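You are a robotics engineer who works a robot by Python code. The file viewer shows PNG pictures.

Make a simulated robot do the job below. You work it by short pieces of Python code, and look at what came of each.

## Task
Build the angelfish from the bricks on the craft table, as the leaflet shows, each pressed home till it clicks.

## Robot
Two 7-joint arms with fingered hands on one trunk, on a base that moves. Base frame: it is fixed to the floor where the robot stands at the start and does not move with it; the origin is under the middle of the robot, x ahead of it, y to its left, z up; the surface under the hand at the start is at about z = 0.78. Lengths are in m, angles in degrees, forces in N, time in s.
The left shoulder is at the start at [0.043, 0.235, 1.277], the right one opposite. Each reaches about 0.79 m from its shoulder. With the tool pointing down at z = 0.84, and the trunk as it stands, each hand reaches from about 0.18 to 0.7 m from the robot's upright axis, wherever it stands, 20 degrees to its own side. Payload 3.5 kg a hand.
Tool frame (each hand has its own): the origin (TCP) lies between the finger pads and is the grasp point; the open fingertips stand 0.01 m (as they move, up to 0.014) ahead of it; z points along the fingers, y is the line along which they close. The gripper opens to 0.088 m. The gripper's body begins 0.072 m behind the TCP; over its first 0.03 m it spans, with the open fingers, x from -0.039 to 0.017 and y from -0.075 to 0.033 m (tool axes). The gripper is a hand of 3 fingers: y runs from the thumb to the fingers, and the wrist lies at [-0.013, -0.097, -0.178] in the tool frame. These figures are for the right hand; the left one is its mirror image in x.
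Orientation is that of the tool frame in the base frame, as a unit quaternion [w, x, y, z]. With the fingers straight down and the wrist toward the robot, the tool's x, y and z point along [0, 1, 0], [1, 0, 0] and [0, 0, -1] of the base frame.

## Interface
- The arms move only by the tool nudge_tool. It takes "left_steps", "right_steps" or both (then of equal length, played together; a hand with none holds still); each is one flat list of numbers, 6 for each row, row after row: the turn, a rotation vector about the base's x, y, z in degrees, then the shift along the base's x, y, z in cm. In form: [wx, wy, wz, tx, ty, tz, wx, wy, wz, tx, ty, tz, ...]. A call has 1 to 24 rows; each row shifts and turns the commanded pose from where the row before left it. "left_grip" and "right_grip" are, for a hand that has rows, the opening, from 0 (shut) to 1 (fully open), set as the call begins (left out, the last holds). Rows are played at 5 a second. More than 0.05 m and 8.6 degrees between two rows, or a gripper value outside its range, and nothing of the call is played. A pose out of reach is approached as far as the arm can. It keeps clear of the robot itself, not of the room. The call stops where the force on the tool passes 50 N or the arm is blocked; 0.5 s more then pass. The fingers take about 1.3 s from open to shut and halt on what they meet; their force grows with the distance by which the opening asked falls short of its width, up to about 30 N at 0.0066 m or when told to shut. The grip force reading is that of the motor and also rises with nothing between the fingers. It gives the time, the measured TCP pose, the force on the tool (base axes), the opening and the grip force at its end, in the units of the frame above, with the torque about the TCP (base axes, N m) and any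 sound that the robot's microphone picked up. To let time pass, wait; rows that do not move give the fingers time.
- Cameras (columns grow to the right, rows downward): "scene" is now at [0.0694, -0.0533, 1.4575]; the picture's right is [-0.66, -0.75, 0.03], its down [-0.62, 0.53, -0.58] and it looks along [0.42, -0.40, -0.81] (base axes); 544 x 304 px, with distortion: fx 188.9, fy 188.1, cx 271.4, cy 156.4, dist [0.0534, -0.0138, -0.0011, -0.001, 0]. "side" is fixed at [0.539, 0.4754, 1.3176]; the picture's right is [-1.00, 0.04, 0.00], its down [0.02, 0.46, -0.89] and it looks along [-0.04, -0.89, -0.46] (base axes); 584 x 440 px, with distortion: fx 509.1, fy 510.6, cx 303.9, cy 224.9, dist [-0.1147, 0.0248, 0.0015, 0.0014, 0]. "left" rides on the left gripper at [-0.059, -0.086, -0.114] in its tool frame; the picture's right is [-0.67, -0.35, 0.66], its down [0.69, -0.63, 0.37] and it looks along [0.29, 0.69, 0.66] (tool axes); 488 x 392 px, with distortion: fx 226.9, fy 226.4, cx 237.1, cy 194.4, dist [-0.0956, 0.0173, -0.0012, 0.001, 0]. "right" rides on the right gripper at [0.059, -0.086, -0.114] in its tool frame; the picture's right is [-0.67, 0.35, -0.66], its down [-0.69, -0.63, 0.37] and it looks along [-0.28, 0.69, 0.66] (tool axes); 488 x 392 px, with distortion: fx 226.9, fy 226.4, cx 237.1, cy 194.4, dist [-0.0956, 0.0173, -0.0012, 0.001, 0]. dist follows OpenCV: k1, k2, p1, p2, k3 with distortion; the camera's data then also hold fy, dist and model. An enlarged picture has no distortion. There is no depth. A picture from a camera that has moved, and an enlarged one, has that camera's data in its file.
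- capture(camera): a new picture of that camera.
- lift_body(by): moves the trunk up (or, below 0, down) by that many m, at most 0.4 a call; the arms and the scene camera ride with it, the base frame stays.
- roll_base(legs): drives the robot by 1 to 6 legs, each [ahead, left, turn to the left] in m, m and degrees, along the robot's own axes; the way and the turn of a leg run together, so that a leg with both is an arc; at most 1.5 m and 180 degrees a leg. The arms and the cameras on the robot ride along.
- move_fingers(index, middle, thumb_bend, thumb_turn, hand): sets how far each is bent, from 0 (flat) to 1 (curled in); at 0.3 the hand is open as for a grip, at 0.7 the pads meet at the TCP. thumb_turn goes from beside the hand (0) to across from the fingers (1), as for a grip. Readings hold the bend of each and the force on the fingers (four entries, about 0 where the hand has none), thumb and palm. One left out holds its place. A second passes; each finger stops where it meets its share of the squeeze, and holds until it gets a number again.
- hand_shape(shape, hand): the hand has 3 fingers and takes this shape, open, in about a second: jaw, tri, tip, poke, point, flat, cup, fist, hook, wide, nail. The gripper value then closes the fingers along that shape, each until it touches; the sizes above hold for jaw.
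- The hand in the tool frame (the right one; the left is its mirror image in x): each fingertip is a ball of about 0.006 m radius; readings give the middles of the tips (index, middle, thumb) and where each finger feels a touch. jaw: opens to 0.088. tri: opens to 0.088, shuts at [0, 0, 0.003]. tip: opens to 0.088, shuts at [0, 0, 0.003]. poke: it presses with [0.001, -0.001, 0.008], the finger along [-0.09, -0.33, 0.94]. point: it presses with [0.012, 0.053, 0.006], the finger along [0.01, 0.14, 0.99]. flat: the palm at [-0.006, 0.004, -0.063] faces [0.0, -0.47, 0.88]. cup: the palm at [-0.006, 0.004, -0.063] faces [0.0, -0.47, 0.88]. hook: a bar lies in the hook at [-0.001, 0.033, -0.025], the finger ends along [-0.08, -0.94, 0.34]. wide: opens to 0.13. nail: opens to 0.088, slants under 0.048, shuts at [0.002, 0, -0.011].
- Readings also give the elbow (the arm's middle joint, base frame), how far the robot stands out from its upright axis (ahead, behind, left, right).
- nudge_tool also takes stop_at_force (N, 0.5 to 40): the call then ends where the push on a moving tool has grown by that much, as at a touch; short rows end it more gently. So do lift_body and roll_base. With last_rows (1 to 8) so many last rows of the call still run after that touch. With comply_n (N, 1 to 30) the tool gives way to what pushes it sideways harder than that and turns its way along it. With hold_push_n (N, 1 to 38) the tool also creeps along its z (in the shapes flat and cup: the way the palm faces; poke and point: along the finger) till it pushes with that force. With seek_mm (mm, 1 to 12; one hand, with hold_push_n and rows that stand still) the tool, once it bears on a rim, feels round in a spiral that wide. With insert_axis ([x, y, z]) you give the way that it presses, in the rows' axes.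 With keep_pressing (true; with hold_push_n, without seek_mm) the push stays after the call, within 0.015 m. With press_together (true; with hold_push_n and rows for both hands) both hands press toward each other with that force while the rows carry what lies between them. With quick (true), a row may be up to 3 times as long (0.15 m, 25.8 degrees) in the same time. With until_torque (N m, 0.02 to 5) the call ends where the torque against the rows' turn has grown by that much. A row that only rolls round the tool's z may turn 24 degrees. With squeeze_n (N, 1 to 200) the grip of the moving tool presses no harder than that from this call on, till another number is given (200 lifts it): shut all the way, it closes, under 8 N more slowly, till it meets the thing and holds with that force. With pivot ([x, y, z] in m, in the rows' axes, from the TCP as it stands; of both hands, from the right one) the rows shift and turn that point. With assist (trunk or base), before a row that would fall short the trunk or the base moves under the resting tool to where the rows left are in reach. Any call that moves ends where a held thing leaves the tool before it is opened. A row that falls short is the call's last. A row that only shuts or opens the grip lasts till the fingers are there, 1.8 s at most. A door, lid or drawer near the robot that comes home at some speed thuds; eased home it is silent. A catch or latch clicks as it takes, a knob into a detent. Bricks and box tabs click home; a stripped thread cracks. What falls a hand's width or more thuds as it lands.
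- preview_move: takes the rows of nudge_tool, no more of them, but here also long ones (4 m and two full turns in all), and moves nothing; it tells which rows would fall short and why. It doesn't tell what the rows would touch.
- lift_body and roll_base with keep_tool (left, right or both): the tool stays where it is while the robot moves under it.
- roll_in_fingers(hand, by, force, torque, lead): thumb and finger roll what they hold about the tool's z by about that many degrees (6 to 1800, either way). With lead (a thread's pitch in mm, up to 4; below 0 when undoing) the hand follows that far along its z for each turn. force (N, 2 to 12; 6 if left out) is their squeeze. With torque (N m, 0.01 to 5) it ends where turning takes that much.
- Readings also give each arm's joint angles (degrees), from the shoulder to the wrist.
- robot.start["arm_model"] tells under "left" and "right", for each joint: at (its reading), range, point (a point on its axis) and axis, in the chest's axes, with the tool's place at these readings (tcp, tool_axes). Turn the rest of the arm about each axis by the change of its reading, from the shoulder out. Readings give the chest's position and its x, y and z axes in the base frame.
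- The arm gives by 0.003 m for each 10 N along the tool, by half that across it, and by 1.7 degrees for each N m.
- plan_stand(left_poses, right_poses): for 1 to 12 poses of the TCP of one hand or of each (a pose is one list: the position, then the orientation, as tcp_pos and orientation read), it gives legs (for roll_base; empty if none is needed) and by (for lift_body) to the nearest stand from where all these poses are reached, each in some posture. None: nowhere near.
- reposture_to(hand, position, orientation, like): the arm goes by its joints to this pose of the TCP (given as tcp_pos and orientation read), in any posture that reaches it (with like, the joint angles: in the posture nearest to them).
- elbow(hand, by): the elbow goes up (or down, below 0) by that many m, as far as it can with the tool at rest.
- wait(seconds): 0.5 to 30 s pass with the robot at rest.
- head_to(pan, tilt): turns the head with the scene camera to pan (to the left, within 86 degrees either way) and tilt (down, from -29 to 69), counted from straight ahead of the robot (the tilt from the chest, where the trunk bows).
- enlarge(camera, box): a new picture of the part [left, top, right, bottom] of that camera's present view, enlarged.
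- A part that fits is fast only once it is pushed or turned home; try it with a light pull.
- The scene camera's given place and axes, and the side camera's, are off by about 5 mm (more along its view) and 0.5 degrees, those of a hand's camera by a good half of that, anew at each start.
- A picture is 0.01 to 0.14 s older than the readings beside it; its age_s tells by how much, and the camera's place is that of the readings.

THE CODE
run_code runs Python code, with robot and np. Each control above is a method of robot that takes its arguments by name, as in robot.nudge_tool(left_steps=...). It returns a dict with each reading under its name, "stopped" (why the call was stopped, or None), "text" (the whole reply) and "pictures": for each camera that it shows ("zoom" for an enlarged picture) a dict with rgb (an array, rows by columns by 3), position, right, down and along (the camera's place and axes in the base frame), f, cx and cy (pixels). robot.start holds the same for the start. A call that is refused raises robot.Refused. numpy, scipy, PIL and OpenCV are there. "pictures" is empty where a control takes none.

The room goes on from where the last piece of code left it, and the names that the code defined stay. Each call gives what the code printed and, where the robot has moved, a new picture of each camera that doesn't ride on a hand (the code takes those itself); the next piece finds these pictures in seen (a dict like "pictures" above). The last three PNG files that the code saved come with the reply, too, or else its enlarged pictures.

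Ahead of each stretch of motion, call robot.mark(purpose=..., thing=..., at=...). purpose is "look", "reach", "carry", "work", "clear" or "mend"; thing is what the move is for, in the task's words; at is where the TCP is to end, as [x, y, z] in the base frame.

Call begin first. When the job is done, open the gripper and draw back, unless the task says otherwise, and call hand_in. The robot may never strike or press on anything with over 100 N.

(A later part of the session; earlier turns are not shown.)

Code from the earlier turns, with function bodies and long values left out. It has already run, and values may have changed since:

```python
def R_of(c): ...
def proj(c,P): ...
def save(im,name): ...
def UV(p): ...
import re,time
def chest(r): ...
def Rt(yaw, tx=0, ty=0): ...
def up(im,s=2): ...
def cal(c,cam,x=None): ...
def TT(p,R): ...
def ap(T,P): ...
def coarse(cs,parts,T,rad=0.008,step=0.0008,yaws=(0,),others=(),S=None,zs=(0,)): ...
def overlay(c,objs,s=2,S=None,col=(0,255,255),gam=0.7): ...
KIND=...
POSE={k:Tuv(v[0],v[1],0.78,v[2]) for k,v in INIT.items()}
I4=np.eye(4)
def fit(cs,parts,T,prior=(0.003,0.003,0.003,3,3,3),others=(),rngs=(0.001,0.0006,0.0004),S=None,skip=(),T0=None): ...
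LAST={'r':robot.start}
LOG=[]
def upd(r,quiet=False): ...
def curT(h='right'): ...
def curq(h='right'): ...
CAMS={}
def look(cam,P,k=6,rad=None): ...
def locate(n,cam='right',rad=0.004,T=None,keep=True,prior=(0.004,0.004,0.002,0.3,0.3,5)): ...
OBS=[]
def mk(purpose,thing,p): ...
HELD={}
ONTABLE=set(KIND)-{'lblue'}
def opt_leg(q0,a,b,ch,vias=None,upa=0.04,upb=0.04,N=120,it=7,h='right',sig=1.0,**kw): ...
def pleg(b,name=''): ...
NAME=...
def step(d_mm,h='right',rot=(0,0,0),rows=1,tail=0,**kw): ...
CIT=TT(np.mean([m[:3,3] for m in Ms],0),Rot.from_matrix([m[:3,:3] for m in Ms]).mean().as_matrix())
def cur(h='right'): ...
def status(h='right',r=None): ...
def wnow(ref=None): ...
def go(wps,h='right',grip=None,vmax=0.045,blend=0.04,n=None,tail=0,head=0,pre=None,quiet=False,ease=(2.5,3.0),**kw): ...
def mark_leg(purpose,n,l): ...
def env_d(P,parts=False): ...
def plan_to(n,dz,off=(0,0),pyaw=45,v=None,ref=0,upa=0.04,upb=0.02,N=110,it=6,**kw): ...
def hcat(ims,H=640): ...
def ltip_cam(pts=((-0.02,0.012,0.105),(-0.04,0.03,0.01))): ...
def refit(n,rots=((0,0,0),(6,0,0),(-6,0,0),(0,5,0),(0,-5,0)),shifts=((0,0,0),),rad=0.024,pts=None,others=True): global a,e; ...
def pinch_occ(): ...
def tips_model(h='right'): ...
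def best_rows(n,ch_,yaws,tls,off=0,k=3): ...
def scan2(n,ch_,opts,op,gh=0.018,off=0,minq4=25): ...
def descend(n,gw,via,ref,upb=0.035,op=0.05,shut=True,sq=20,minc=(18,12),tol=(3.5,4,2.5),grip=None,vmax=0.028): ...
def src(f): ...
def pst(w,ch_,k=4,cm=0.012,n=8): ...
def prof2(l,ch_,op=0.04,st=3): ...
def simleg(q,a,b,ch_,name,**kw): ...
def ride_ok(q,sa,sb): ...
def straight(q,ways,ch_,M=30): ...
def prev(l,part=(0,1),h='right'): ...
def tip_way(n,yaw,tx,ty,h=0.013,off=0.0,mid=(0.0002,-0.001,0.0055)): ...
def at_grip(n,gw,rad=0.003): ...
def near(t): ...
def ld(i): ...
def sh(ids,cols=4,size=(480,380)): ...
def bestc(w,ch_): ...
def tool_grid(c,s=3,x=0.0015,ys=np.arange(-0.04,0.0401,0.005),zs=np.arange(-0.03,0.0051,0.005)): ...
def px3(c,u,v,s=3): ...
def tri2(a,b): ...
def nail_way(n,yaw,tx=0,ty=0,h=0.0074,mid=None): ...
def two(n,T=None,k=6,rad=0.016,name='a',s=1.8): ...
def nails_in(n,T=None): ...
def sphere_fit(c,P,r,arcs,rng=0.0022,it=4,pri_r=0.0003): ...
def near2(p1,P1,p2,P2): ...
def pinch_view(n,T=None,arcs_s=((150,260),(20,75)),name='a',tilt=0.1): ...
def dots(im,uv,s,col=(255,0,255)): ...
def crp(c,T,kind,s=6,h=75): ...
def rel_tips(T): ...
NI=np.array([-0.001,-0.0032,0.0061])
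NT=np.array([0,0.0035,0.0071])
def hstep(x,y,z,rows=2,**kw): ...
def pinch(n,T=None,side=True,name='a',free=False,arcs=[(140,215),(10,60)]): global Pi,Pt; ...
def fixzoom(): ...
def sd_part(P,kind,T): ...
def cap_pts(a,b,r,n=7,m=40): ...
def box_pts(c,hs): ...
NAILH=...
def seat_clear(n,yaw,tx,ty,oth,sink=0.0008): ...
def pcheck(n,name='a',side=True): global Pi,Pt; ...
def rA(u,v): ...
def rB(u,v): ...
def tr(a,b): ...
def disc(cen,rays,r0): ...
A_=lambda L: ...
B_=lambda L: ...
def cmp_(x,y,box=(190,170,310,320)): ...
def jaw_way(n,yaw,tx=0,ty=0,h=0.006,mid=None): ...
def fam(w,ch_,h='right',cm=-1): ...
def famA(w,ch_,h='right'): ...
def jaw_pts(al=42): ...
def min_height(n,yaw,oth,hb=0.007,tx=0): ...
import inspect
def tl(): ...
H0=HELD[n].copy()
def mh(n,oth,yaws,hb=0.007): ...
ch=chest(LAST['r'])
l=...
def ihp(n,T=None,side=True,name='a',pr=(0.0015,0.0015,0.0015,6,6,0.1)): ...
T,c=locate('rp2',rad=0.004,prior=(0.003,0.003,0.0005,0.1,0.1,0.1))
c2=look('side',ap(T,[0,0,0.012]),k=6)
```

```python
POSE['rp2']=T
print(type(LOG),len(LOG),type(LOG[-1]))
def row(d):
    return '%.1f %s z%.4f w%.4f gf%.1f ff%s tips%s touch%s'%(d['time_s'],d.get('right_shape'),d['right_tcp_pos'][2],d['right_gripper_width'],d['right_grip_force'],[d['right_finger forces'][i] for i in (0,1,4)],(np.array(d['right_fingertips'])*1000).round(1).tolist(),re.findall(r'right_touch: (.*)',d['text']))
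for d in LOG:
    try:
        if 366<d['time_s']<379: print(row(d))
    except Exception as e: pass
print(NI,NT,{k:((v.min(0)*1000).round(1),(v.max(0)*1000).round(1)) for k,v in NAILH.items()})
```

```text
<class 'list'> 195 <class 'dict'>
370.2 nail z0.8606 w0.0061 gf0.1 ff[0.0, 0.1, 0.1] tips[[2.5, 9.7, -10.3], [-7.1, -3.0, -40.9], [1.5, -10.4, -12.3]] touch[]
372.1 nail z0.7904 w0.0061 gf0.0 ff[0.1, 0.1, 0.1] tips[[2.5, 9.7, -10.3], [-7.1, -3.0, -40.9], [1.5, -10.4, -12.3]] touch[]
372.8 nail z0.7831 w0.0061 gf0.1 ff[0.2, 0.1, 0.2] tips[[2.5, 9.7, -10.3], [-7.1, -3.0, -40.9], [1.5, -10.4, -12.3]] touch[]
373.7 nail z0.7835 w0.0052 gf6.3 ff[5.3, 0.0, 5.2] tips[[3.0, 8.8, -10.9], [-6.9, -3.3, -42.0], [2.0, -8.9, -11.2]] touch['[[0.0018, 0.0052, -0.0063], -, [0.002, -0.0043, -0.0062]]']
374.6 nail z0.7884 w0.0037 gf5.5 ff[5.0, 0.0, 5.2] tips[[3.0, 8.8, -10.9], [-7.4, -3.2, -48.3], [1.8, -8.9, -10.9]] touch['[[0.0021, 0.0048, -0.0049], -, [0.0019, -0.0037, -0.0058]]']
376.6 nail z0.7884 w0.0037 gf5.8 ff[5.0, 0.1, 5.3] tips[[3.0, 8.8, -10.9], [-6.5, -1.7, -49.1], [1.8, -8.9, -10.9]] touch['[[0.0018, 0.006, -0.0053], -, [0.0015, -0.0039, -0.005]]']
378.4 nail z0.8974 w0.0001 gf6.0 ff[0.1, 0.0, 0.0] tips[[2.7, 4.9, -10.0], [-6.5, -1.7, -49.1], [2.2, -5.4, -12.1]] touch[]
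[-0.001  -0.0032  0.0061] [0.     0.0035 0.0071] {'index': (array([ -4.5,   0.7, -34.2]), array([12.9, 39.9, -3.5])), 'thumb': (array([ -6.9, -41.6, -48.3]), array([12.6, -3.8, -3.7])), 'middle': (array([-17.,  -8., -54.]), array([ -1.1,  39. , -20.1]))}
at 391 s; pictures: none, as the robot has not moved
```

```python
for d in LOG:
    try:
        if d['right_shape']!='nail' and 225<d['time_s']<310: print(row(d)[:230],'Fz',d['right_force'][2],(d['stopped'] or '')[:40])
    except Exception as e: pass
```

```text
228.6 jaw z0.9114 w0.0229 gf24.6 ff[15.8, 6.8, 22.6] tips[[3.3, 17.6, 3.2], [-8.3, 18.4, 1.6], [0.3, -20.2, 2.1]] touch['[[0.0033, 0.0152, 0.0024], [-0.0092, 0.0148, 0.0024], [0.0006, -0.0168, 0.003]]'] Fz -0.1 
229.4 jaw z0.9033 w0.0229 gf23.8 ff[15.7, 6.8, 22.5] tips[[3.3, 17.6, 3.2], [-8.3, 18.4, 1.6], [0.3, -20.2, 2.1]] touch['[[0.0033, 0.0149, 0.0032], [-0.0096, 0.0152, 0.0023], [-0.0003, -0.0165, 0.0018]]'] Fz -0.1 
229.8 jaw z0.9032 w0.0229 gf24.5 ff[15.8, 6.7, 22.7] tips[[3.3, 17.6, 3.2], [-8.3, 18.4, 1.6], [0.3, -20.2, 2.1]] touch['[[0.0025, 0.0146, 0.0025], [-0.0099, 0.0144, 0.0022], [-0.0005, -0.016, 0.002]]'] Fz -0.6 
231.4 jaw z0.8951 w0.0246 gf23.9 ff[17.4, 8.1, 25.4] tips[[3.2, 16.7, 3.0], [-8.3, 18.4, 1.6], [0.3, -20.2, 2.1]] touch['[[0.0033, 0.0139, 0.0032], [-0.0081, 0.0138, 0.0021], [0.0002, -0.0167, 0.0024]]'] Fz 24.1 
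234.9 jaw z0.8210 w0.0494 gf0.1 ff[0.0, 0.0, 0.0] tips[[5.2, 31.6, 3.1], [-8.9, 30.8, 2.4], [0.3, -32.2, 1.9]] touch[] Fz 0.3 
236.1 jaw z0.7924 w0.0494 gf0.0 ff[0.0, 0.1, 0.1] tips[[5.2, 31.6, 3.1], [-8.9, 30.8, 2.4], [0.3, -32.2, 1.9]] touch[] Fz 0.5 
238.0 jaw z0.7924 w0.0250 gf20.2 ff[12.2, 7.2, 19.2] tips[[5.3, 17.7, 3.0], [-9.2, 17.7, 3.3], [-0.7, -20.8, 1.7]] touch['[[0.0052, 0.0149, 0.0037], [-0.0083, 0.015, 0.0027], [0.0003, -0.0171, 0.0018]]'] Fz -0.1 
241.0 jaw z0.9233 w0.0231 gf22.9 ff[13.4, 7.8, 21.4] tips[[4.3, 18.3, 2.9], [-9.2, 17.7, 3.3], [-0.7, -20.8, 1.7]] touch['[[0.0038, 0.0153, 0.0035], [-0.0094, 0.0142, 0.0026], [-0.0006, -0.0173, 0.0021]]'] Fz -0.1 
242.1 jaw z0.9012 w0.0223 gf23.4 ff[13.3, 8.5, 22.1] tips[[4.3, 18.3, 2.9], [-9.2, 17.7, 3.3], [-0.3, -19.7, 2.1]] touch['[[0.0038, 0.0148, 0.0028], [-0.0091, 0.015, 0.0026], [-0.0016, -0.0165, 0.002]]'] Fz 0.3 
242.6 jaw z0.9015 w0.0223 gf23.1 ff[13.4, 8.7, 22.2] tips[[4.3, 18.3, 2.9], [-9.2, 17.7, 3.3], [-0.3, -19.7, 2.1]] touch['[[0.0043, 0.015, 0.0031], [-0.009, 0.0157, 0.0039], [-0.0006, -0.0171, 0.0021]]'] Fz 1.3 
243.2 jaw z0.9021 w0.0222 gf23.0 ff[13.4, 8.8, 22.3] tips[[4.3, 18.3, 2.9], [-9.2, 17.7, 3.3], [-0.3, -19.7, 2.1]] touch['[[0.0037, 0.0146, 0.0034], [-0.0095, 0.0148, 0.0028], [-0.0008, -0.017, 0.0019]]'] Fz 0.6 
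244.7 jaw z0.8945 w0.0229 gf23.3 ff[15.4, 10.1, 24.5] tips[[4.0, 17.2, 2.8], [-10.4, 18.6, 3.0], [-0.3, -19.7, 2.1]] touch['[[0.0034, 0.0146, 0.0023], [-0.0097, 0.0147, 0.0025], [-0.0006, -0.0177, 0.0017]]'] Fz 20.5 
249.2 jaw z0.8196 w0.0447 gf0.1 ff[0.0, 0.1, 0.1] tips[[5.5, 28.5, 3.3], [-9.4, 29.3, 3.3], [-0.5, -28.5, 2.3]] touch[] Fz 0.1 
250.3 jaw z0.7917 w0.0447 gf0.1 ff[0.0, 0.0, 0.0] tips[[5.5, 28.5, 3.3], [-9.4, 29.3, 3.3], [-0.5, -28.5, 2.3]] touch[] Fz 0.1 
250.9 jaw z0.7904 w0.0450 gf0.1 ff[0.3, 1.3, 0.0] tips[[5.3, 28.7, 3.4], [-9.4, 29.3, 3.3], [-0.5, -28.5, 2.3]] touch['[[0.0079, 0.0296, 0.0102], [-0.0066, 0.0279, 0.0101], -]'] Fz 1.1 
251.8 jaw z0.7907 w0.0302 gf0.1 ff[2.5, 0.7, 1.0] tips[[4.7, 21.4, 3.1], [-8.8, 20.3, 3.2], [0.6, -21.5, 2.9]] touch['[[0.0083, 0.0221, 0.0107], [-0.0091, 0.0139, 0.0036], [-0.0002, -0.0163, 0.0033]]'] Fz 3.5 
252.7 jaw z0.7928 w0.0262 gf6.1 ff[7.9, 4.9, 12.8] tips[[5.5, 14.9, 1.7], [-9.4, 16.7, 1.9], [-0.4, -15.1, 1.1]] touch['[[0.0037, 0.0148, 0.0085], [-0.0087, 0.0141, 0.0084], [-0.0034, -0.0162, 0.0077]]'] Fz 10.1 
253.6 jaw z0.7957 w0.0223 gf11.7 ff[3.7, 3.2, 11.0] tips[[5.4, 14.7, 3.6], [-9.5, 16.7, 4.0], [-0.4, -15.1, 1.1]] touch['[[0.0035, 0.0153, 0.0088], [-0.0084, 0.0151, 0.0092], [-0.0028, -0.0155, 0.008]]'] Fz -0.5 
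254.7 jaw z0.8023 w0.0072 gf0.1 ff[0.1, 0.1, 0.1] tips[[5.1, 9.8, 2.7], [-8.8, 10.6, 3.9], [-0.3, -9.0, 2.1]] touch[] Fz 0.0 stopped in row 3 (right hand): the held 
255.7 jaw z0.8127 w0.0000 gf12.0 ff[0.0, 0.0, 0.0] tips[[5.1, 3.5, 4.1], [-8.9, 1.6, 3.4], [-0.4, -0.6, 1.2]] touch[] Fz 0.3 
283.5 jaw z0.8635 w0.0796 gf0.1 ff[0.1, 0.0, 0.0] tips[[4.3, 46.5, 3.2], [-9.5, 45.5, 3.3], [1.2, -47.2, 2.0]] touch[] Fz -0.1 
287.8 jaw z0.7950 w0.0514 gf0.1 ff[0.0, 0.0, 0.0] tips[[5.2, 31.3, 3.4], [-9.2, 31.5, 3.9], [0.4, -31.6, 3.4]] touch[] Fz 0.4 
289.3 jaw z0.7951 w0.0258 gf20.0 ff[8.2, 4.6, 12.8] tips[[5.2, 17.2, 3.8], [-8.8, 18.4, 3.0], [-0.2, -21.2, 1.8]] touch['[[0.0045, 0.0139, 0.0037], [-0.0096, 0.0135, 0.003], [0.0001, -0.0171, 0.0018]]'] Fz -0.1 
293.5 jaw z0.9277 w0.0216 gf20.3 ff[11.6, 7.7, 19.3] tips[[4.5, 17.0, 2.7], [-9.7, 16.8, 3.8], [-1.0, -21.1, 2.1]] touch['[[0.0049, 0.0142, 0.0022], [-0.0085, 0.0137, 0.0042], [0.0003, -0.017, 0.0027]]'] Fz 0.3 
294.2 jaw z0.9229 w0.0217 gf19.8 ff[11.7, 7.5, 19.1] tips[[4.5, 17.0, 2.7], [-9.7, 16.8, 3.8], [0.2, -20.7, 2.6]] touch['[[0.0048, 0.0136, 0.003], [-0.0079, 0.0135, 0.0039], [0.0001, -0.0169, 0.0037]]'] Fz -0.5 
295.8 jaw z0.9144 w0.0224 gf20.2 ff[13.2, 8.6, 21.5] tips[[4.5, 17.0, 2.7], [-9.7, 16.1, 2.8], [-0.8, -21.0, 2.6]] touch['[[0.0048, 0.0144, 0.0026], [-0.0099, 0.0134, 0.0037], [-0.0001, -0.0166, 0.0031]]'] Fz 15.2 
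301.2 jaw z0.9670 w0.0539 gf0.0 ff[0.1, 0.1, 0.0] tips[[5.1, 32.6, 3.8], [-9.6, 31.9, 4.4], [-0.6, -33.2, 2.6]] touch[] Fz -0.6 
302.1 tip z0.9667 w0.0750 gf0.0 ff[0.1, 0.0, 0.0] tips[[0.8, 49.5, 2.6], [-7.6, -2.9, -37.3], [-0.8, -49.1, 1.0]] touch[] Fz 0.4 
306.0 tip z0.9652 w0.0820 gf0.0 ff[0.0, 0.0, 0.0] tips[[0.8, 49.5, 2.6], [-7.0, -3.1, -38.7], [0.4, -50.3, 0.7]] touch[] Fz -1.1 stopped in leg 1: the robot was blocked
at 391 s; pictures: none, as the robot has not moved
```

```python
for d in LOG:
    try:
        if 255.5<d['time_s']<284: print(row(d)[:230],'Fz',d['right_force'][2],(d['stopped'] or '')[:40])
    except Exception as e: pass
for d in LOG:
    try:
        if 306<d['time_s']<366 and d['right_grip_force']>2: print(row(d)[:230],'Fz',d['right_force'][2],(d['stopped'] or '')[:40])
    except Exception as e: pass
```

```text
255.7 jaw z0.8127 w0.0000 gf12.0 ff[0.0, 0.0, 0.0] tips[[5.1, 3.5, 4.1], [-8.9, 1.6, 3.4], [-0.4, -0.6, 1.2]] touch[] Fz 0.3 
256.6 nail z0.8126 w0.0800 gf0.0 ff[0.0, 0.1, 0.0] tips[[1.3, 46.1, 3.4], [-7.1, -3.7, -37.8], [-0.1, -46.1, 2.7]] touch[] Fz 0.0 
258.2 nail z0.8010 w0.0390 gf0.0 ff[0.0, 0.1, 0.0] tips[[0.2, 24.2, -11.1], [-6.9, -3.3, -40.1], [1.7, -24.0, -12.5]] touch[] Fz 0.5 
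259.3 nail z0.7791 w0.0400 gf0.0 ff[0.0, 0.0, 0.0] tips[[1.3, 25.9, -9.9], [-6.9, -3.3, -40.1], [0.9, -26.3, -11.5]] touch[] Fz 0.3 
260.2 nail z0.7764 w0.0400 gf0.1 ff[0.3, 0.0, 0.0] tips[[1.3, 25.9, -9.9], [-6.9, -3.3, -40.1], [0.9, -26.3, -11.5]] touch['[[0.0028, 0.0238, -0.0037], -, -]'] Fz 0.6 
261.2 nail z0.7759 w0.0403 gf0.0 ff[2.9, 0.0, 0.3] tips[[0.7, 26.2, -10.8], [-6.9, -3.3, -40.1], [0.9, -26.3, -11.5]] touch['[[0.0039, 0.0231, -0.0039], -, -]'] Fz 3.5 
262.8 nail z0.7757 w0.0272 gf4.5 ff[7.1, 0.0, 5.3] tips[[1.7, 18.6, -11.1], [-6.7, -4.0, -45.6], [0.9, -21.0, -12.3]] touch['[[0.0016, 0.0149, -0.0081], -, [0.0005, -0.0159, -0.0089]]'] Fz 2.7 
263.5 nail z0.7835 w0.0273 gf5.1 ff[4.4, 0.0, 4.5] tips[[1.7, 18.6, -11.1], [-7.1, -2.4, -48.1], [2.4, -20.5, -10.7]] touch['[[-0.0001, 0.015, -0.009], -, [-0.0018, -0.0161, -0.0059]]'] Fz 0.0 
264.5 nail z0.7834 w0.0273 gf5.2 ff[4.4, 0.0, 4.5] tips[[1.7, 18.6, -11.1], [-7.1, -2.4, -48.1], [2.4, -20.5, -10.7]] touch['[[-0.0005, 0.0154, -0.0093], -, [-0.0014, -0.0165, -0.0065]]'] Fz 0.3 
268.6 nail z0.8961 w0.0237 gf5.1 ff[4.8, 0.1, 4.7] tips[[2.0, 17.8, -10.2], [-7.1, -2.4, -48.1], [0.9, -20.6, -11.5]] touch['[[-0.0018, 0.0155, -0.0045], -, [-0.0018, -0.0154, -0.0048]]'] Fz 0.3 
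270.0 nail z0.8931 w0.0096 gf0.0 ff[0.0, 0.0, 0.1] tips[[2.4, 9.1, -9.4], [-6.7, -3.1, -40.3], [1.8, -13.3, -10.8]] touch[] Fz -0.1 stopped in row 5 (right hand): the held 
271.4 nail z0.8966 w0.0042 gf0.2 ff[0.0, 0.1, 0.1] tips[[3.3, 9.0, -9.2], [-6.7, -3.1, -40.3], [1.9, -8.7, -12.1]] touch[] Fz -0.3 
273.1 nail z0.8969 w0.0042 gf0.1 ff[0.1, 0.0, 0.0] tips[[3.3, 9.0, -9.2], [-6.7, -3.1, -40.3], [1.9, -8.7, -12.1]] touch[] Fz 0.0 
273.6 nail z0.8970 w0.0042 gf0.1 ff[0.0, 0.0, 0.1] tips[[3.3, 9.0, -9.2], [-6.7, -3.1, -40.3], [1.9, -8.7, -12.1]] touch[] Fz 0.3 
274.5 nail z0.8970 w0.0042 gf0.1 ff[0.0, 0.0, 0.0] tips[[3.3, 9.0, -9.2], [-6.7, -3.1, -40.3], [1.9, -8.7, -12.1]] touch[] Fz -0.3 
275.7 nail z0.8970 w0.0042 gf0.1 ff[0.0, 0.0, 0.0] tips[[3.3, 9.0, -9.2], [-6.7, -3.1, -40.3], [1.9, -8.7, -12.1]] touch[] Fz 0.2 
277.8 nail z0.8870 w0.0049 gf0.0 ff[4.5, 0.1, 4.7] tips[[3.5, 7.9, -10.3], [-6.7, -3.1, -40.3], [1.9, -8.7, -12.1]] touch['[[0.0005, 0.0083, -0.0052], -, [-0.0019, -0.0057, -0.0058]]'] Fz 9.3 
282.6 nail z0.8636 w0.0049 gf0.0 ff[0.1, 0.0, 0.1] tips[[2.9, 9.0, -9.8], [-6.7, -3.1, -40.3], [2.7, -9.3, -11.0]] touch[] Fz 0.6 
283.5 jaw z0.8635 w0.0796 gf0.1 ff[0.1, 0.0, 0.0] tips[[4.3, 46.5, 3.2], [-9.5, 45.5, 3.3], [1.2, -47.2, 2.0]] touch[] Fz -0.1 
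317.0 tip z0.7941 w0.0287 gf15.9 ff[10.8, 0.0, 10.9] tips[[-0.8, 18.3, 3.4], [-6.8, -2.6, -42.2], [-0.1, -21.5, 1.8]] touch['[[-0.0001, 0.0151, 0.003], -, [-0.0001, -0.0177, 0.0019]]'] Fz 0.9 
319.5 tip z0.9703 w0.0264 gf15.9 ff[13.8, 0.0, 13.7] tips[[-0.1, 17.4, 2.9], [-6.5, -1.8, -49.2], [-0.2, -20.4, 1.6]] touch['[[-0.0005, 0.0147, 0.0037], -, [0.0001, -0.0172, 0.0017]]'] Fz 0.1 
321.9 tip z0.9712 w0.0265 gf15.7 ff[13.7, 0.0, 13.7] tips[[-0.1, 17.4, 2.9], [-6.5, -1.8, -49.2], [-0.2, -20.4, 1.6]] touch['[[0.0001, 0.0145, 0.0032], -, [0.0, -0.0176, 0.0021]]'] Fz 0.3 
326.2 tip z0.9439 w0.0259 gf15.0 ff[13.7, 0.0, 13.6] tips[[-0.1, 17.4, 2.9], [-6.5, -1.8, -49.2], [-1.3, -19.4, 1.9]] touch['[[-0.0003, 0.0151, 0.0027], -, [-0.0008, -0.0159, 0.002]]'] Fz 0.8 
328.0 tip z0.9232 w0.0258 gf16.4 ff[13.7, 0.0, 13.7] tips[[-0.5, 18.2, 2.9], [-6.5, -1.8, -49.2], [-0.1, -20.2, 1.6]] touch['[[-0.0009, 0.0149, 0.0028], -, [-0.0005, -0.0157, 0.0019]]'] Fz 1.3 
328.5 tip z0.9223 w0.0258 gf16.5 ff[13.6, 0.0, 13.6] tips[[-0.5, 18.2, 2.9], [-6.5, -1.8, -49.2], [-0.1, -20.2, 1.6]] touch['[[-0.0007, 0.0147, 0.0027], -, [0.0002, -0.0163, 0.0025]]'] Fz 0.0 
328.9 tip z0.9221 w0.0258 gf15.6 ff[13.6, 0.0, 13.6] tips[[-0.5, 18.2, 2.9], [-6.5, -1.8, -49.2], [-0.1, -20.2, 1.6]] touch['[[-0.0002, 0.0147, 0.0031], -, [0.0, -0.0163, 0.0015]]'] Fz 0.3 
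330.6 tip z0.9148 w0.0258 gf16.2 ff[15.4, 0.0, 14.1] tips[[-0.5, 18.2, 2.9], [-6.5, -1.8, -49.2], [-0.1, -20.2, 1.6]] touch['[[-0.0001, 0.0161, 0.0029], -, [0.0001, -0.0167, 0.0025]]'] Fz 8.7 
349.3 jaw z0.7962 w0.0248 gf20.2 ff[11.6, 7.0, 18.4] tips[[5.7, 18.2, 2.7], [-9.1, 17.6, 3.0], [0.7, -20.0, 2.2]] touch['[[0.0048, 0.0151, 0.0036], [-0.0096, 0.015, 0.0038], [-0.0004, -0.017, 0.0022]]'] Fz 0.8 
355.3 jaw z0.9550 w0.0231 gf20.1 ff[11.5, 7.2, 18.7] tips[[5.4, 17.4, 3.1], [-9.1, 17.6, 3.0], [1.3, -21.0, 1.6]] touch['[[0.0059, 0.0138, 0.0028], [-0.0081, 0.0146, 0.0031], [0.0003, -0.0168, 0.0023]]'] Fz 0.2 
356.0 jaw z0.9471 w0.0231 gf20.3 ff[11.6, 7.1, 18.7] tips[[5.4, 17.4, 3.1], [-9.1, 17.6, 3.0], [1.3, -21.0, 1.6]] touch['[[0.0059, 0.0138, 0.0029], [-0.0088, 0.0137, 0.003], [0.0019, -0.0169, 0.002]]'] Fz 0.7 
356.8 jaw z0.9424 w0.0231 gf20.1 ff[11.5, 7.1, 18.7] tips[[5.4, 17.4, 3.1], [-9.1, 17.6, 3.0], [0.8, -20.3, 2.5]] touch['[[0.0061, 0.014, 0.0034], [-0.0082, 0.014, 0.0028], [0.0009, -0.0168, 0.002]]'] Fz -0.2 
357.2 jaw z0.9404 w0.0231 gf19.8 ff[11.6, 7.0, 19.0] tips[[5.4, 17.4, 3.1], [-9.1, 17.6, 3.0], [0.6, -21.2, 1.5]] touch['[[0.0061, 0.0148, 0.0025], [-0.0082, 0.0137, 0.0028], [0.0003, -0.0165, 0.0022]]'] Fz 0.2 
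358.8 jaw z0.9346 w0.0238 gf20.0 ff[13.5, 8.3, 21.0] tips[[5.4, 17.4, 3.1], [-9.3, 16.8, 3.3], [-0.6, -21.6, 1.8]] touch['[[0.006, 0.0139, 0.0019], [-0.0088, 0.0131, 0.0033], [-0.0004, -0.0179, 0.002]]'] Fz 17.8
at 391 s; pictures: none, as the robot has not moved
```

```python
import os,glob
print(os.getcwd());fs=sorted(glob.glob('*.png'));print(len(fs),fs[-70:])
print([k for k in CAMS if 260<k[1]<272 or k[1]>370])
print([(n,round(float(T[2,3]),4)) for n,c,T in OBS[-14:]])
```

```text
/workdir/runs/start0
5 ['a.png', 'b.png', 'c.png', 'left.png', 'right.png']
[('right', 260.2), ('side', 260.2), ('right', 261.2), ('right', 262.8), ('side', 262.8), ('right', 263.5), ('side', 263.5), ('right', 264.5), ('side', 264.5), ('right', 268.6), ('left', 268.6), ('scene', 268.6), ('right', 270.0), ('left', 270.0), ('scene', 270.0), ('right', 271.4), ('scene', 271.4), ('left', 271.4), ('right', 370.2), ('right', 372.1), ('side', 372.1), ('right', 372.8), ('side', 372.8), ('right', 373.7), ('side', 373.7), ('right', 374.6), ('side', 374.6), ('right', 376.6), ('side', 376.6), ('right', 378.4), ('side', 378.4), ('scene', 378.4), ('right', 379.3), ('right', 381.8), ('side', 381.8), ('right', 383.0), ('right', 384.0), ('side', 384.0), ('right', 385.7), ('side', 385.7), ('right', 387.1), ('right', 388.2), ('right', 389.4), ('side', 389.4), ('right', 390.6), ('side', 390.6)]
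[('blkSB', 0.779), ('grB', 0.7797), ('blkSB', 0.7804), ('rp1', 0.7801), ('grey', 0.7803), ('rp2', 0.7796), ('rp1', 0.7803), ('rp2', 0.7798), ('rp2', 0.7799), ('rp2', 0.7799), ('rp2', 0.7799), ('rp2', 0.7798), ('rp2', 0.7798), ('rp2', 0.7798)]
at 391 s; pictures: none, as the robot has not moved
```

```python
import cv2
def crop_at(t,Ptool,half=26,k=10):
    c0=CAMS[('right',t)];Tt=TT(c0['position'],R_of(c0).T)@np.linalg.inv(CIT);cc=cal(c0,'right');p=np.array(proj(cc,ap(Tt,Ptool))).ravel()[:2]
    x,y=int(round(p[0])),int(round(p[1]));im=c0['rgb'][y-half:y+half,x-half:x+half].astype(float);im=im/im.mean()*70
    return cv2.resize((255*np.clip(im/160,0,1)**0.6).astype(np.uint8),None,fx=k,fy=k,interpolation=cv2.INTER_CUBIC)
save(np.hstack([crop_at(t,[0.003,-0.002,0.0]) for t in (373.7,374.6,376.6)]),'a')
save(np.hstack([crop_at(t,[0.0,-0.002,-0.008],half=44,k=5) for t in (262.8,263.5,264.5,268.6)]),'b')
save(np.hstack([crop_at(t,[-0.003,-0.001,0.005]) for t in (385.7,387.1,389.4)]),'c')
```

```text
at 391 s; pictures: a.png, b.png, c.png
```

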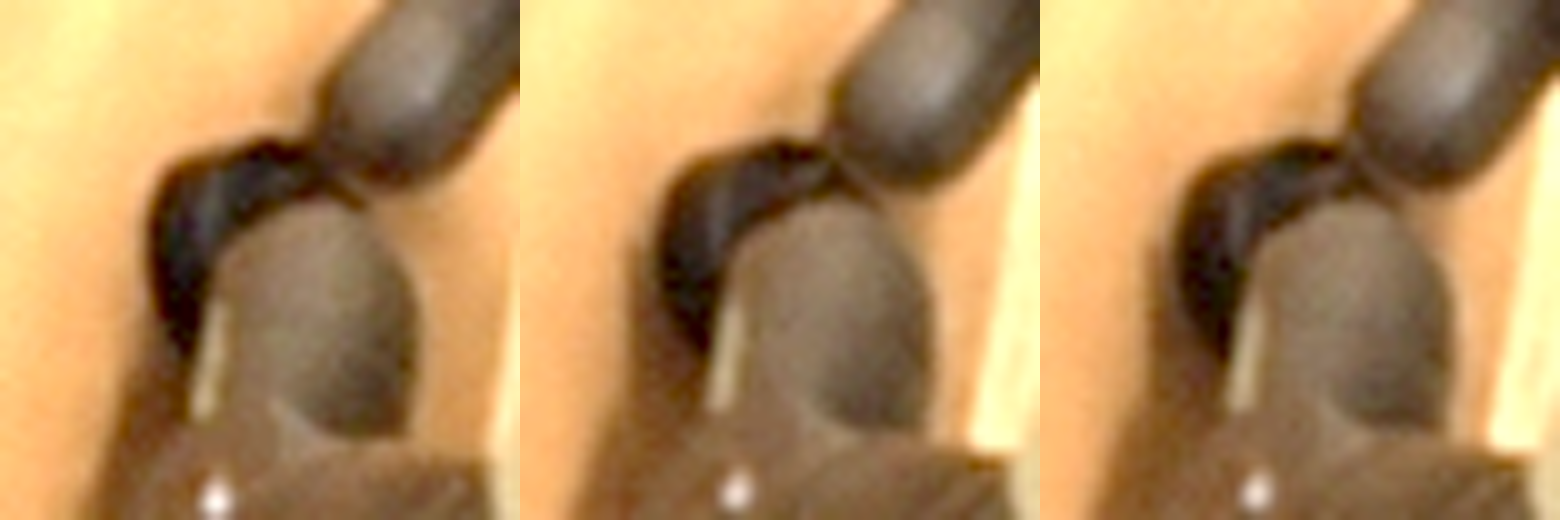

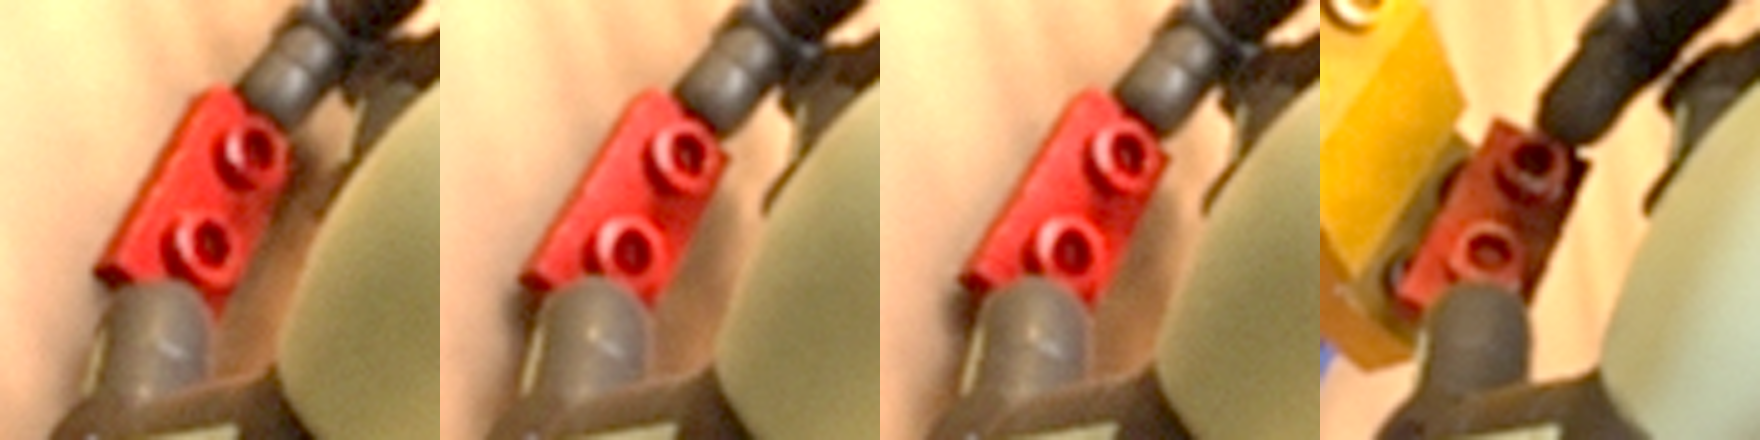

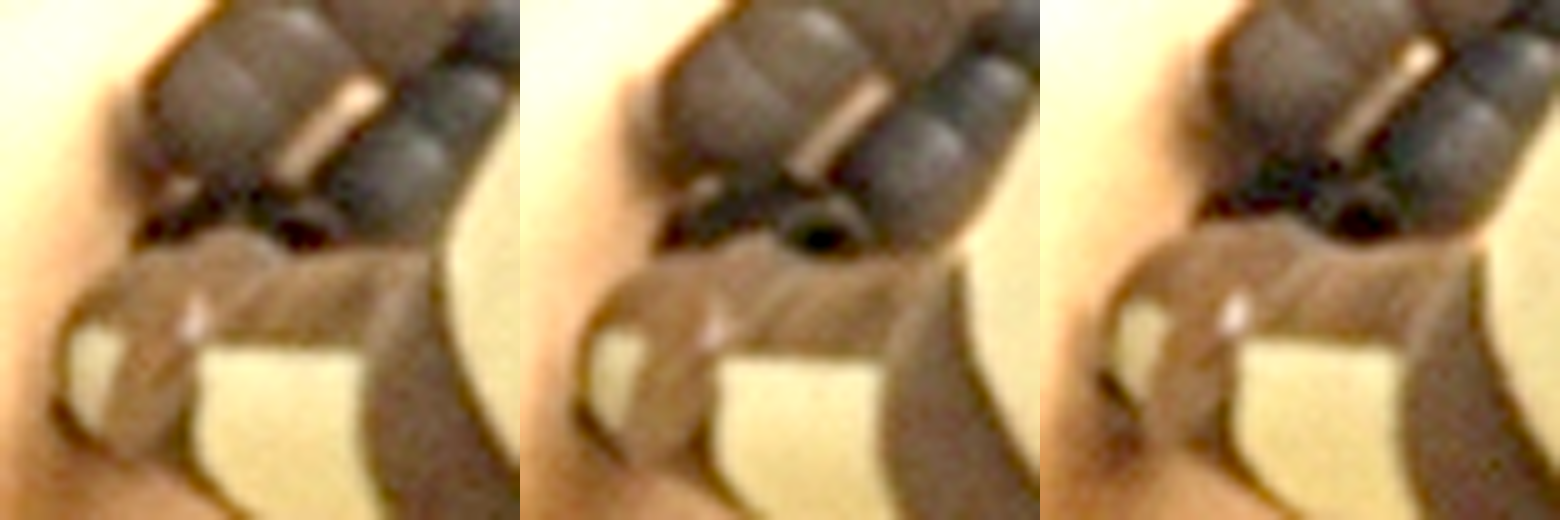

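```python
ch=chest(LAST['r'])
for nm in env_d.__code__.co_names:
    if nm in globals() and not callable(globals()[nm]) and not inspect.ismodule(globals()[nm]): print(nm,globals()[nm])
print('tilt check z-axis for ty=-10, yaw 68',UV(Rt(68,0,-10)[:,2]).round(2),'x-axis',UV(Rt(68,0,-10)[:,0]).round(2))
for yaw,ty in ((68,-10),(68,0),(75,-10),(60,-10)):
    b=np.array([0.635,-0.338,0.7945,yaw,0,ty])
    l=opt_leg(curq(),wnow(),b,ch,vias=[[0.675,-0.29,0.797,(105+yaw)/2,0,ty/2]],upa=0,upb=0,skip=('rp2',),N=50,it=3,op=0.02,endm=0.01,sig=0.2);pleg(l,str((yaw,ty)))
prof2(l,ch,0.02,5)
```

```text
TB [[ 0.9803  0.1977  0.    ]
 [-0.1977  0.9803  0.    ]
 [ 0.      0.      1.    ]]
cl [ 0.4857 -0.2327  0.9152]
Rl [[-0.2298 -0.4873  0.8425]
 [-0.9732  0.1175 -0.1976]
 [-0.0027 -0.8653 -0.5012]]
U [ 0.9803 -0.1977  0.    ]
tilt check z-axis for ty=-10, yaw 68 [ 0.16 -0.07 -0.98] x-axis [-0.91  0.37 -0.17]
(68, -10) cost 2.02 arm/hand/self/joint/err/viol/len [ 26  30 329  42   0  18  25] qend [  2  93 -94  93  88  49 -28]
(68, 0) cost 1.70 arm/hand/self/joint/err/viol/len [ 30  28 329  42   0  18  30] qend [  5  92 -97  86  70  49  -4]
(75, -10) cost 1.85 arm/hand/self/joint/err/viol/len [ 27  27 329  42   0  18  22] qend [  1  93 -94  91  79  49 -26]
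(60, -10) cost 3.15 arm/hand/self/joint/err/viol/len [ 15  14 320  42   0  18  32] qend [  2  93 -93  96  98  49 -32]
0 [  0.68  -0.21   0.8  105.    -0.93  -0.07] [  30   85 -105   67   18   51   22] 38 44 329 42
5 [  0.68  -0.23   0.8  106.75  -2.71  -0.2 ] [  26   85 -104   65   18   57   16] 36 49 330 43
10 [  0.67  -0.26   0.8  104.03  -4.04  -1.21] [  20   86 -102   66   24   60    9] 29 42 333 45
15 [ 0.67 -0.29  0.8  97.61 -4.14 -2.69] [ 14  88 -99  71  34  57   4] 25 34 336 48
20 [ 0.66 -0.3   0.8  90.51 -3.68 -4.17] [ 10  90 -97  77  46  54  -2] 26 27 337 50
25 [ 0.65 -0.31  0.8  83.19 -2.96 -5.62] [  6  91 -95  82  58  51  -9] 24 27 338 52
30 [ 0.65 -0.32  0.8  76.1  -2.14 -6.98] [  4  92 -94  87  70  49 -16] 24 33 338 53
35 [ 0.64 -0.33  0.8  69.66 -1.32 -8.2 ] [  2  93 -93  91  82  49 -22] 24 31 338 53
40 [ 0.64 -0.33  0.8  64.22 -0.59 -9.22] [  2  93 -93  94  91  49 -28] 21 21 329 50
45 [  0.64  -0.34   0.79  60.     0.   -10.  ] [  2  93 -93  96  98  49 -32] 15 14 320 48
at 391 s; pictures: none, as the robot has not moved
```

```python
R=Rt(103,-1,2);p=POSE['rp2'][:3,3]-R@np.array([0.0,-0.0012,0.0122]);mk('mend',NAME['rp2'],p)
p0=cur()[0];pm=np.r_[p[:2],p0[2]-0.001]
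r=go([(pm,R),(p,R)],grip=0.22,n=5,blend=0.003,squeeze_n=3);tl()
T,c=locate('rp2',rad=0.003,prior=(0.003,0.003,0.0003,0.1,0.1,0.1))
print('in tool',(ap(np.linalg.inv(curT()),T[:3,3])*1000).round(1))
c2=look('side',ap(T,[0,0,0.012]),k=6)
save(hcat([overlay(c,[(KIND['rp2'],T)],1.6),up(c2['rgb'],1.5)],650),'a')
```

```text
t 392.1 stopped None | uvz [ 0.6847 -0.2058  0.7924] yaw 102.8 z-axis [-0.034  0.011 -0.999] read [ 0.6854 -0.2059  0.7918] F [ 0.5  1.1 -0.7] w 0.0204 gf 0.1
   q [29.6, 82.9, -104.8, 64.0, 18.5, 52.1, 24.7] elbow [ 0.583 -0.317  1.221]
   >> stops so far: 1
   rows 5 err mm [-2.8 -0.4  0.3] deg [ 0.11 -0.24 -0.22]
t 392.1 tips [[4.7, 16.3, 3.3], [-8.5, 16.6, 2.7], [0.5, -15.8, 2.4]] ff [0.1, 0.0, 0.0] w 0.0204 gf 0.1 bend [0.61, 0.62, 0.6, 1.0] Fz -0.7
     touch [[0.0014, 0.007, 0.0025], [-0.0066, 0.0084, 0.0035], [0.0018, -0.0101, 0.0076]] | None
rp2 right u 0.6857 v -0.2066 z 0.7798 yaw 9.40 tilt(0.00,-0.00) | d mm [-1.6 -0.   0. ] {'n': 46, 'nvis': 46, 'med_mm': 0.094, 'sd': array([0.15, 0.26, 0.29, 0.1 , 0.1 , 0.1 ])}
in tool [-1.1 -1.1 12.5]
at 392 s; pictures: scene, side, a.png
```

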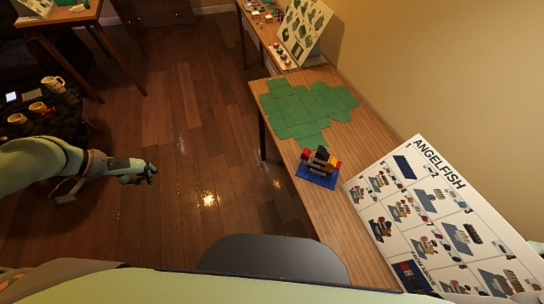

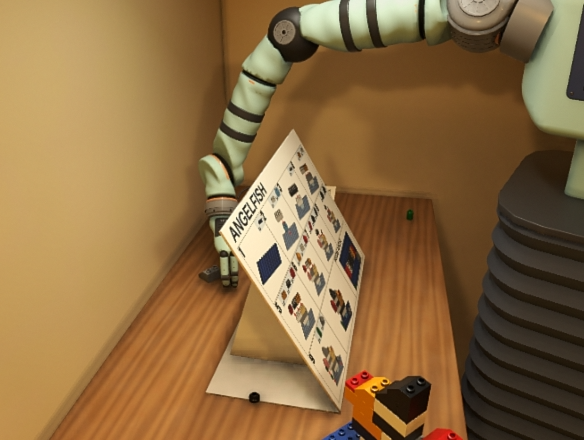

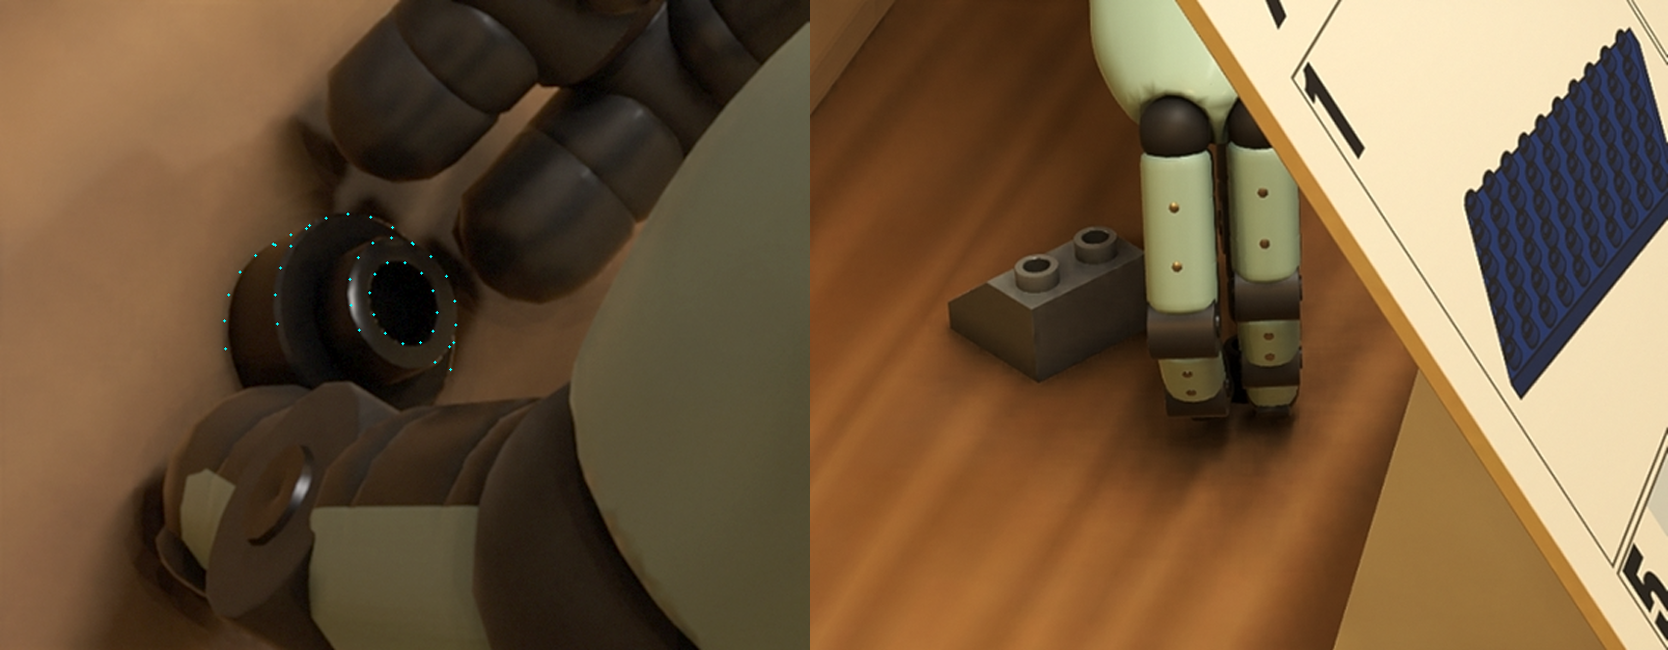

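```python
POSE['rp2']=T
r=upd(robot.nudge_tool(right_steps=[0]*6*3,hold_push_n=1.5,insert_axis=[0,0,-1]));tl()
r=upd(robot.nudge_tool(right_steps=[0]*6*3,right_grip=0.08,squeeze_n=3,hold_push_n=1.5,insert_axis=[0,0,-1]));status('right',r);tl()
HELD['rp2']=np.linalg.inv(curT())@T
T2,c=locate('rp2',T=T,rad=0.003,prior=(0.003,0.003,0.0003,1,1,0.1))
print('in tool',(ap(np.linalg.inv(curT()),T2[:3,3])*1000).round(1))
c2=look('side',ap(T,[0,0,0.012]),k=6)
save(hcat([overlay(c,[(KIND['rp2'],T2)],1.6),up(c2['rgb'],1.5)],650),'a')
```

```text
t 393.0 tips [[4.7, 16.3, 3.3], [-8.5, 16.6, 2.7], [0.5, -15.8, 2.4]] ff [0.0, 0.0, 0.0] w 0.0204 gf 0.1 bend [0.61, 0.62, 0.6, 1.0] Fz 1.1
     touch [[0.0014, 0.007, 0.0025], [-0.0066, 0.0084, 0.0035], [0.0018, -0.0101, 0.0076]] | None
t 394.8 stopped None | uvz [ 0.685  -0.2053  0.7916] yaw 102.7 z-axis [-0.035  0.01  -0.999] read [ 0.6846 -0.2042  0.7909] F [ 0.1 -0.5  2.2] w 0.0112 gf 3.6
   q [29.4, 82.6, -104.7, 63.6, 18.5, 52.2, 24.7] elbow [ 0.584 -0.316  1.217]
   >> stops so far: 1
t 394.8 tips [[5.6, 8.8, 2.3], [-9.4, 10.4, 2.8], [-0.7, -12.2, 1.7]] ff [1.7, 0.8, 2.6] w 0.0112 gf 3.6 bend [0.67, 0.66, 0.64, 1.0] Fz 2.2
     touch [[0.0027, 0.0062, 0.0041], [-0.0073, 0.007, 0.0045], [-0.0006, -0.0083, 0.004]] | None
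rp2 right u 0.6874 v -0.2063 z 0.7798 yaw 11.40 tilt(0.05,-0.06) | d mm [1.8 0.3 0. ] {'n': 27, 'nvis': 27, 'med_mm': 0.053, 'sd': array([0.21, 0.3 , 0.3 , 0.94, 0.86, 0.1 ])}
in tool [-2.6 -1.7 11.7]
at 395 s; pictures: scene, side, a.png
```

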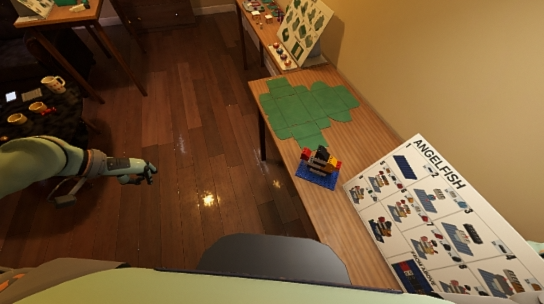

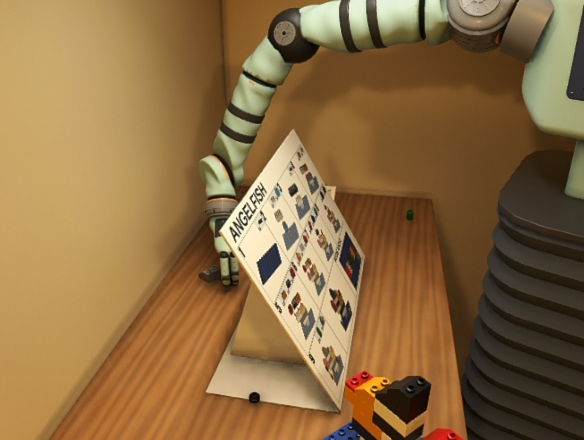

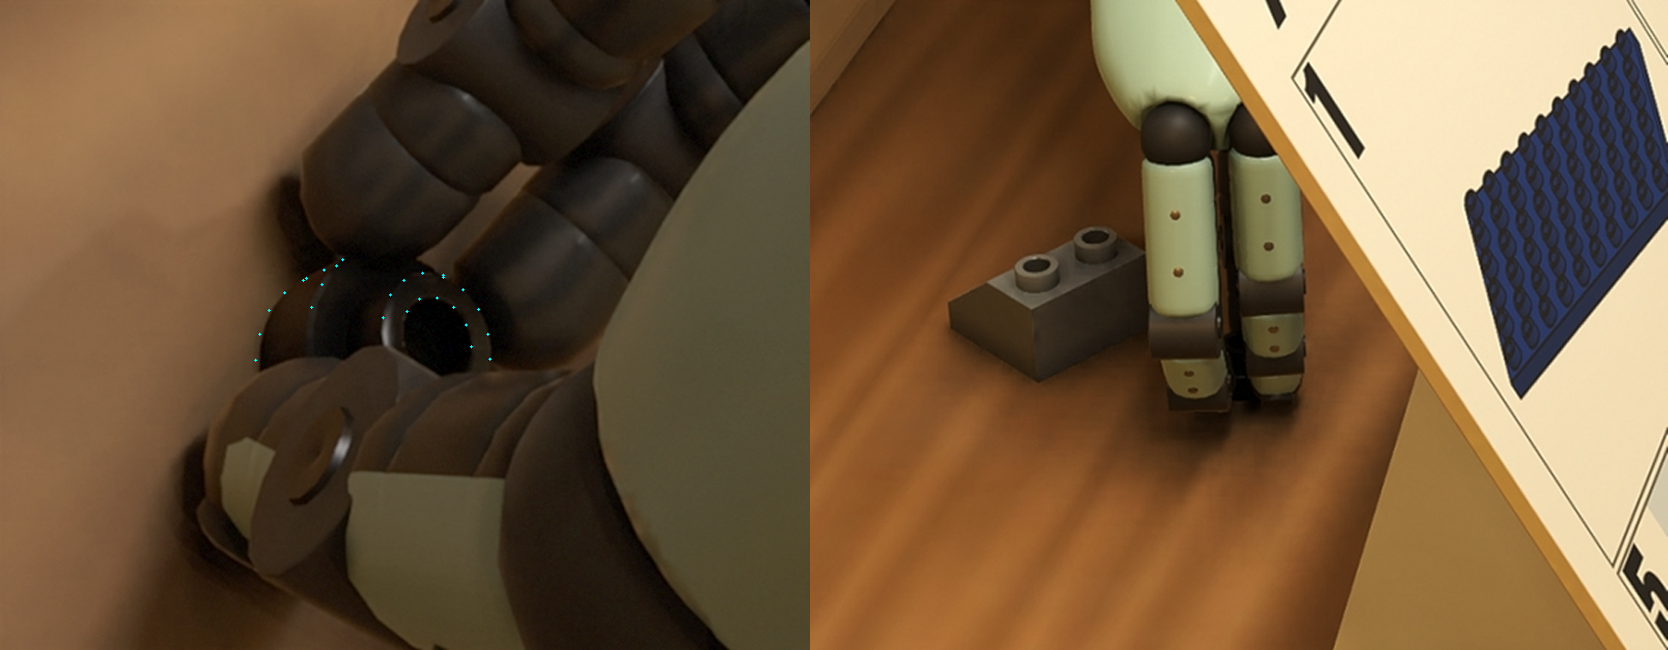

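```python
r=upd(robot.nudge_tool(right_steps=[0]*6*3,hold_push_n=4.5,insert_axis=[0,0,-1]));status('right',r);tl()
T3,c=locate('rp2',T=T2,rad=0.002,prior=(0.003,0.003,0.0002,1,1,0.1))
Tl=T3.copy();Tl[:3,:3]=np.eye(3);POSE['rp2']=Tl;HELD['rp2']=np.linalg.inv(curT())@Tl;H0=HELD['rp2'].copy();print('in tool',(H0[:3,3]*1000).round(1),'stud',(ap(H0,[0,0,0.0106])*1000).round(2))
mk('carry',NAME['rp2'],cur()[0]+[0,0,0.006])
r=step([0,0,9],rows=2);tl()
T1,c=ihp('rp2')
```

```text
t 395.6 stopped None | uvz [ 0.6839 -0.2047  0.7901] yaw 102.7 z-axis [-0.035  0.01  -0.999] read [ 0.6853 -0.2055  0.7893] F [0.4 0.6 3.6] w 0.0111 gf 3.1
   q [29.3, 82.5, -104.7, 63.4, 18.5, 52.3, 24.6] elbow [ 0.585 -0.32   1.218]
   >> stops so far: 1
t 395.6 tips [[5.6, 8.8, 2.3], [-9.4, 10.4, 2.8], [-0.7, -12.2, 1.7]] ff [2.0, 1.4, 4.4] w 0.0111 gf 3.1 bend [0.67, 0.66, 0.64, 1.0] Fz 3.6
     touch [[0.002, 0.0059, 0.0044], [-0.0069, 0.0067, 0.0028], [0.0003, -0.0099, 0.0058]] | None
rp2 right u 0.6864 v -0.2062 z 0.7799 yaw 11.40 tilt(0.13,-0.07) | d mm [-1.1  0.1  0. ] {'n': 27, 'nvis': 27, 'med_mm': 0.042, 'sd': array([0.19, 0.25, 0.2 , 0.93, 0.86, 0.1 ])}
in tool [-2.4 -2.2 10.1] stud [-2.04 -2.01 -0.48]
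t 396.8 stopped stopped in row 2 (right hand): the held thing left the tool; the commanded pose is now the measured one | uvz [ 0.685  -0.204   0.7978] yaw 102.8 z-axis [-0.034  0.01  -0.999] read [ 0.6846 -0.2041  0.7963] F [0.7 0.  0.1] w 0.0078 gf 3.4
   q [29.9, 84.1, -104.7, 65.7, 18.3, 51.4, 25.0] elbow [ 0.585 -0.318  1.226]
   >> stops so far: 1 | stopped in row 2 (right hand): the held thing left the tool; the commanded pose is now the measured one
t 396.8 tips [[5.1, 6.6, 3.2], [-8.5, 8.8, 3.0], [-1.0, -9.1, 2.1]] ff [0.0, 0.0, 0.0] w 0.0078 gf 3.4 bend [0.7, 0.68, 0.66, 1.0] Fz 0.1
     touch [[0.002, 0.0059, 0.0044], [-0.0069, 0.0067, 0.0028], [0.0003, -0.0099, 0.0058]] | stopped in row 2 (right hand): the held thing left the tool; the commanded pose is now the measured one
held [-3.24 -4.06 10.2 ] stud [-3.02 -4.01 -0.4 ] axis [ 0.021  0.004 -1.   ] 4 6 0.032
at 397 s; pictures: scene, side
```

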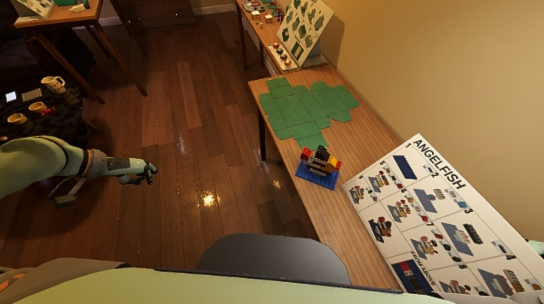

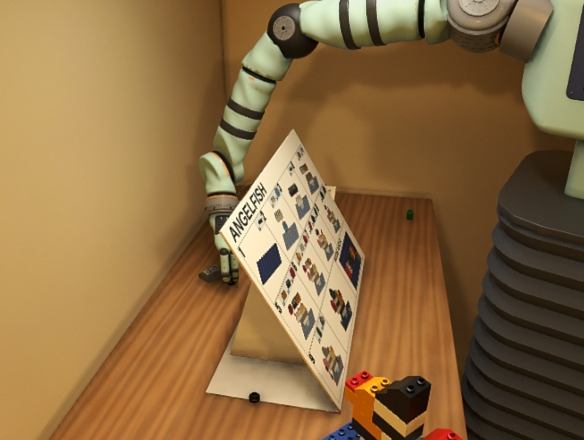

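```python
T,c=locate('rp2',rad=0.004,prior=(0.003,0.003,0.0003,0.1,0.1,0.1))
print('in tool',(ap(np.linalg.inv(curT()),T[:3,3])*1000).round(1))
c2=look('side',ap(T,[0,0,0.012]),k=6)
p=np.array(proj(c2,ap(T,[0,0,0.006]))).ravel();x0=int(max(0,p[0]-90));y0=int(max(0,p[1]-110))
save(hcat([overlay(c,[(KIND['rp2'],T)],1.6),up((255*(c2['rgb'][y0:y0+180,x0:x0+180]/255.)**0.6).astype(np.uint8),4)],700),'b')
```

```text
rp2 right u 0.6900 v -0.2079 z 0.7799 yaw 13.40 tilt(-0.00,0.00) | d mm [ 3.6 -1.8  0. ] {'n': 10, 'nvis': 13, 'med_mm': 0.087, 'sd': array([0.36, 0.41, 0.3 , 0.1 , 0.1 , 0.1 ])}
in tool [-4.5 -5.2 17.8]
at 397 s; pictures: b.png
```

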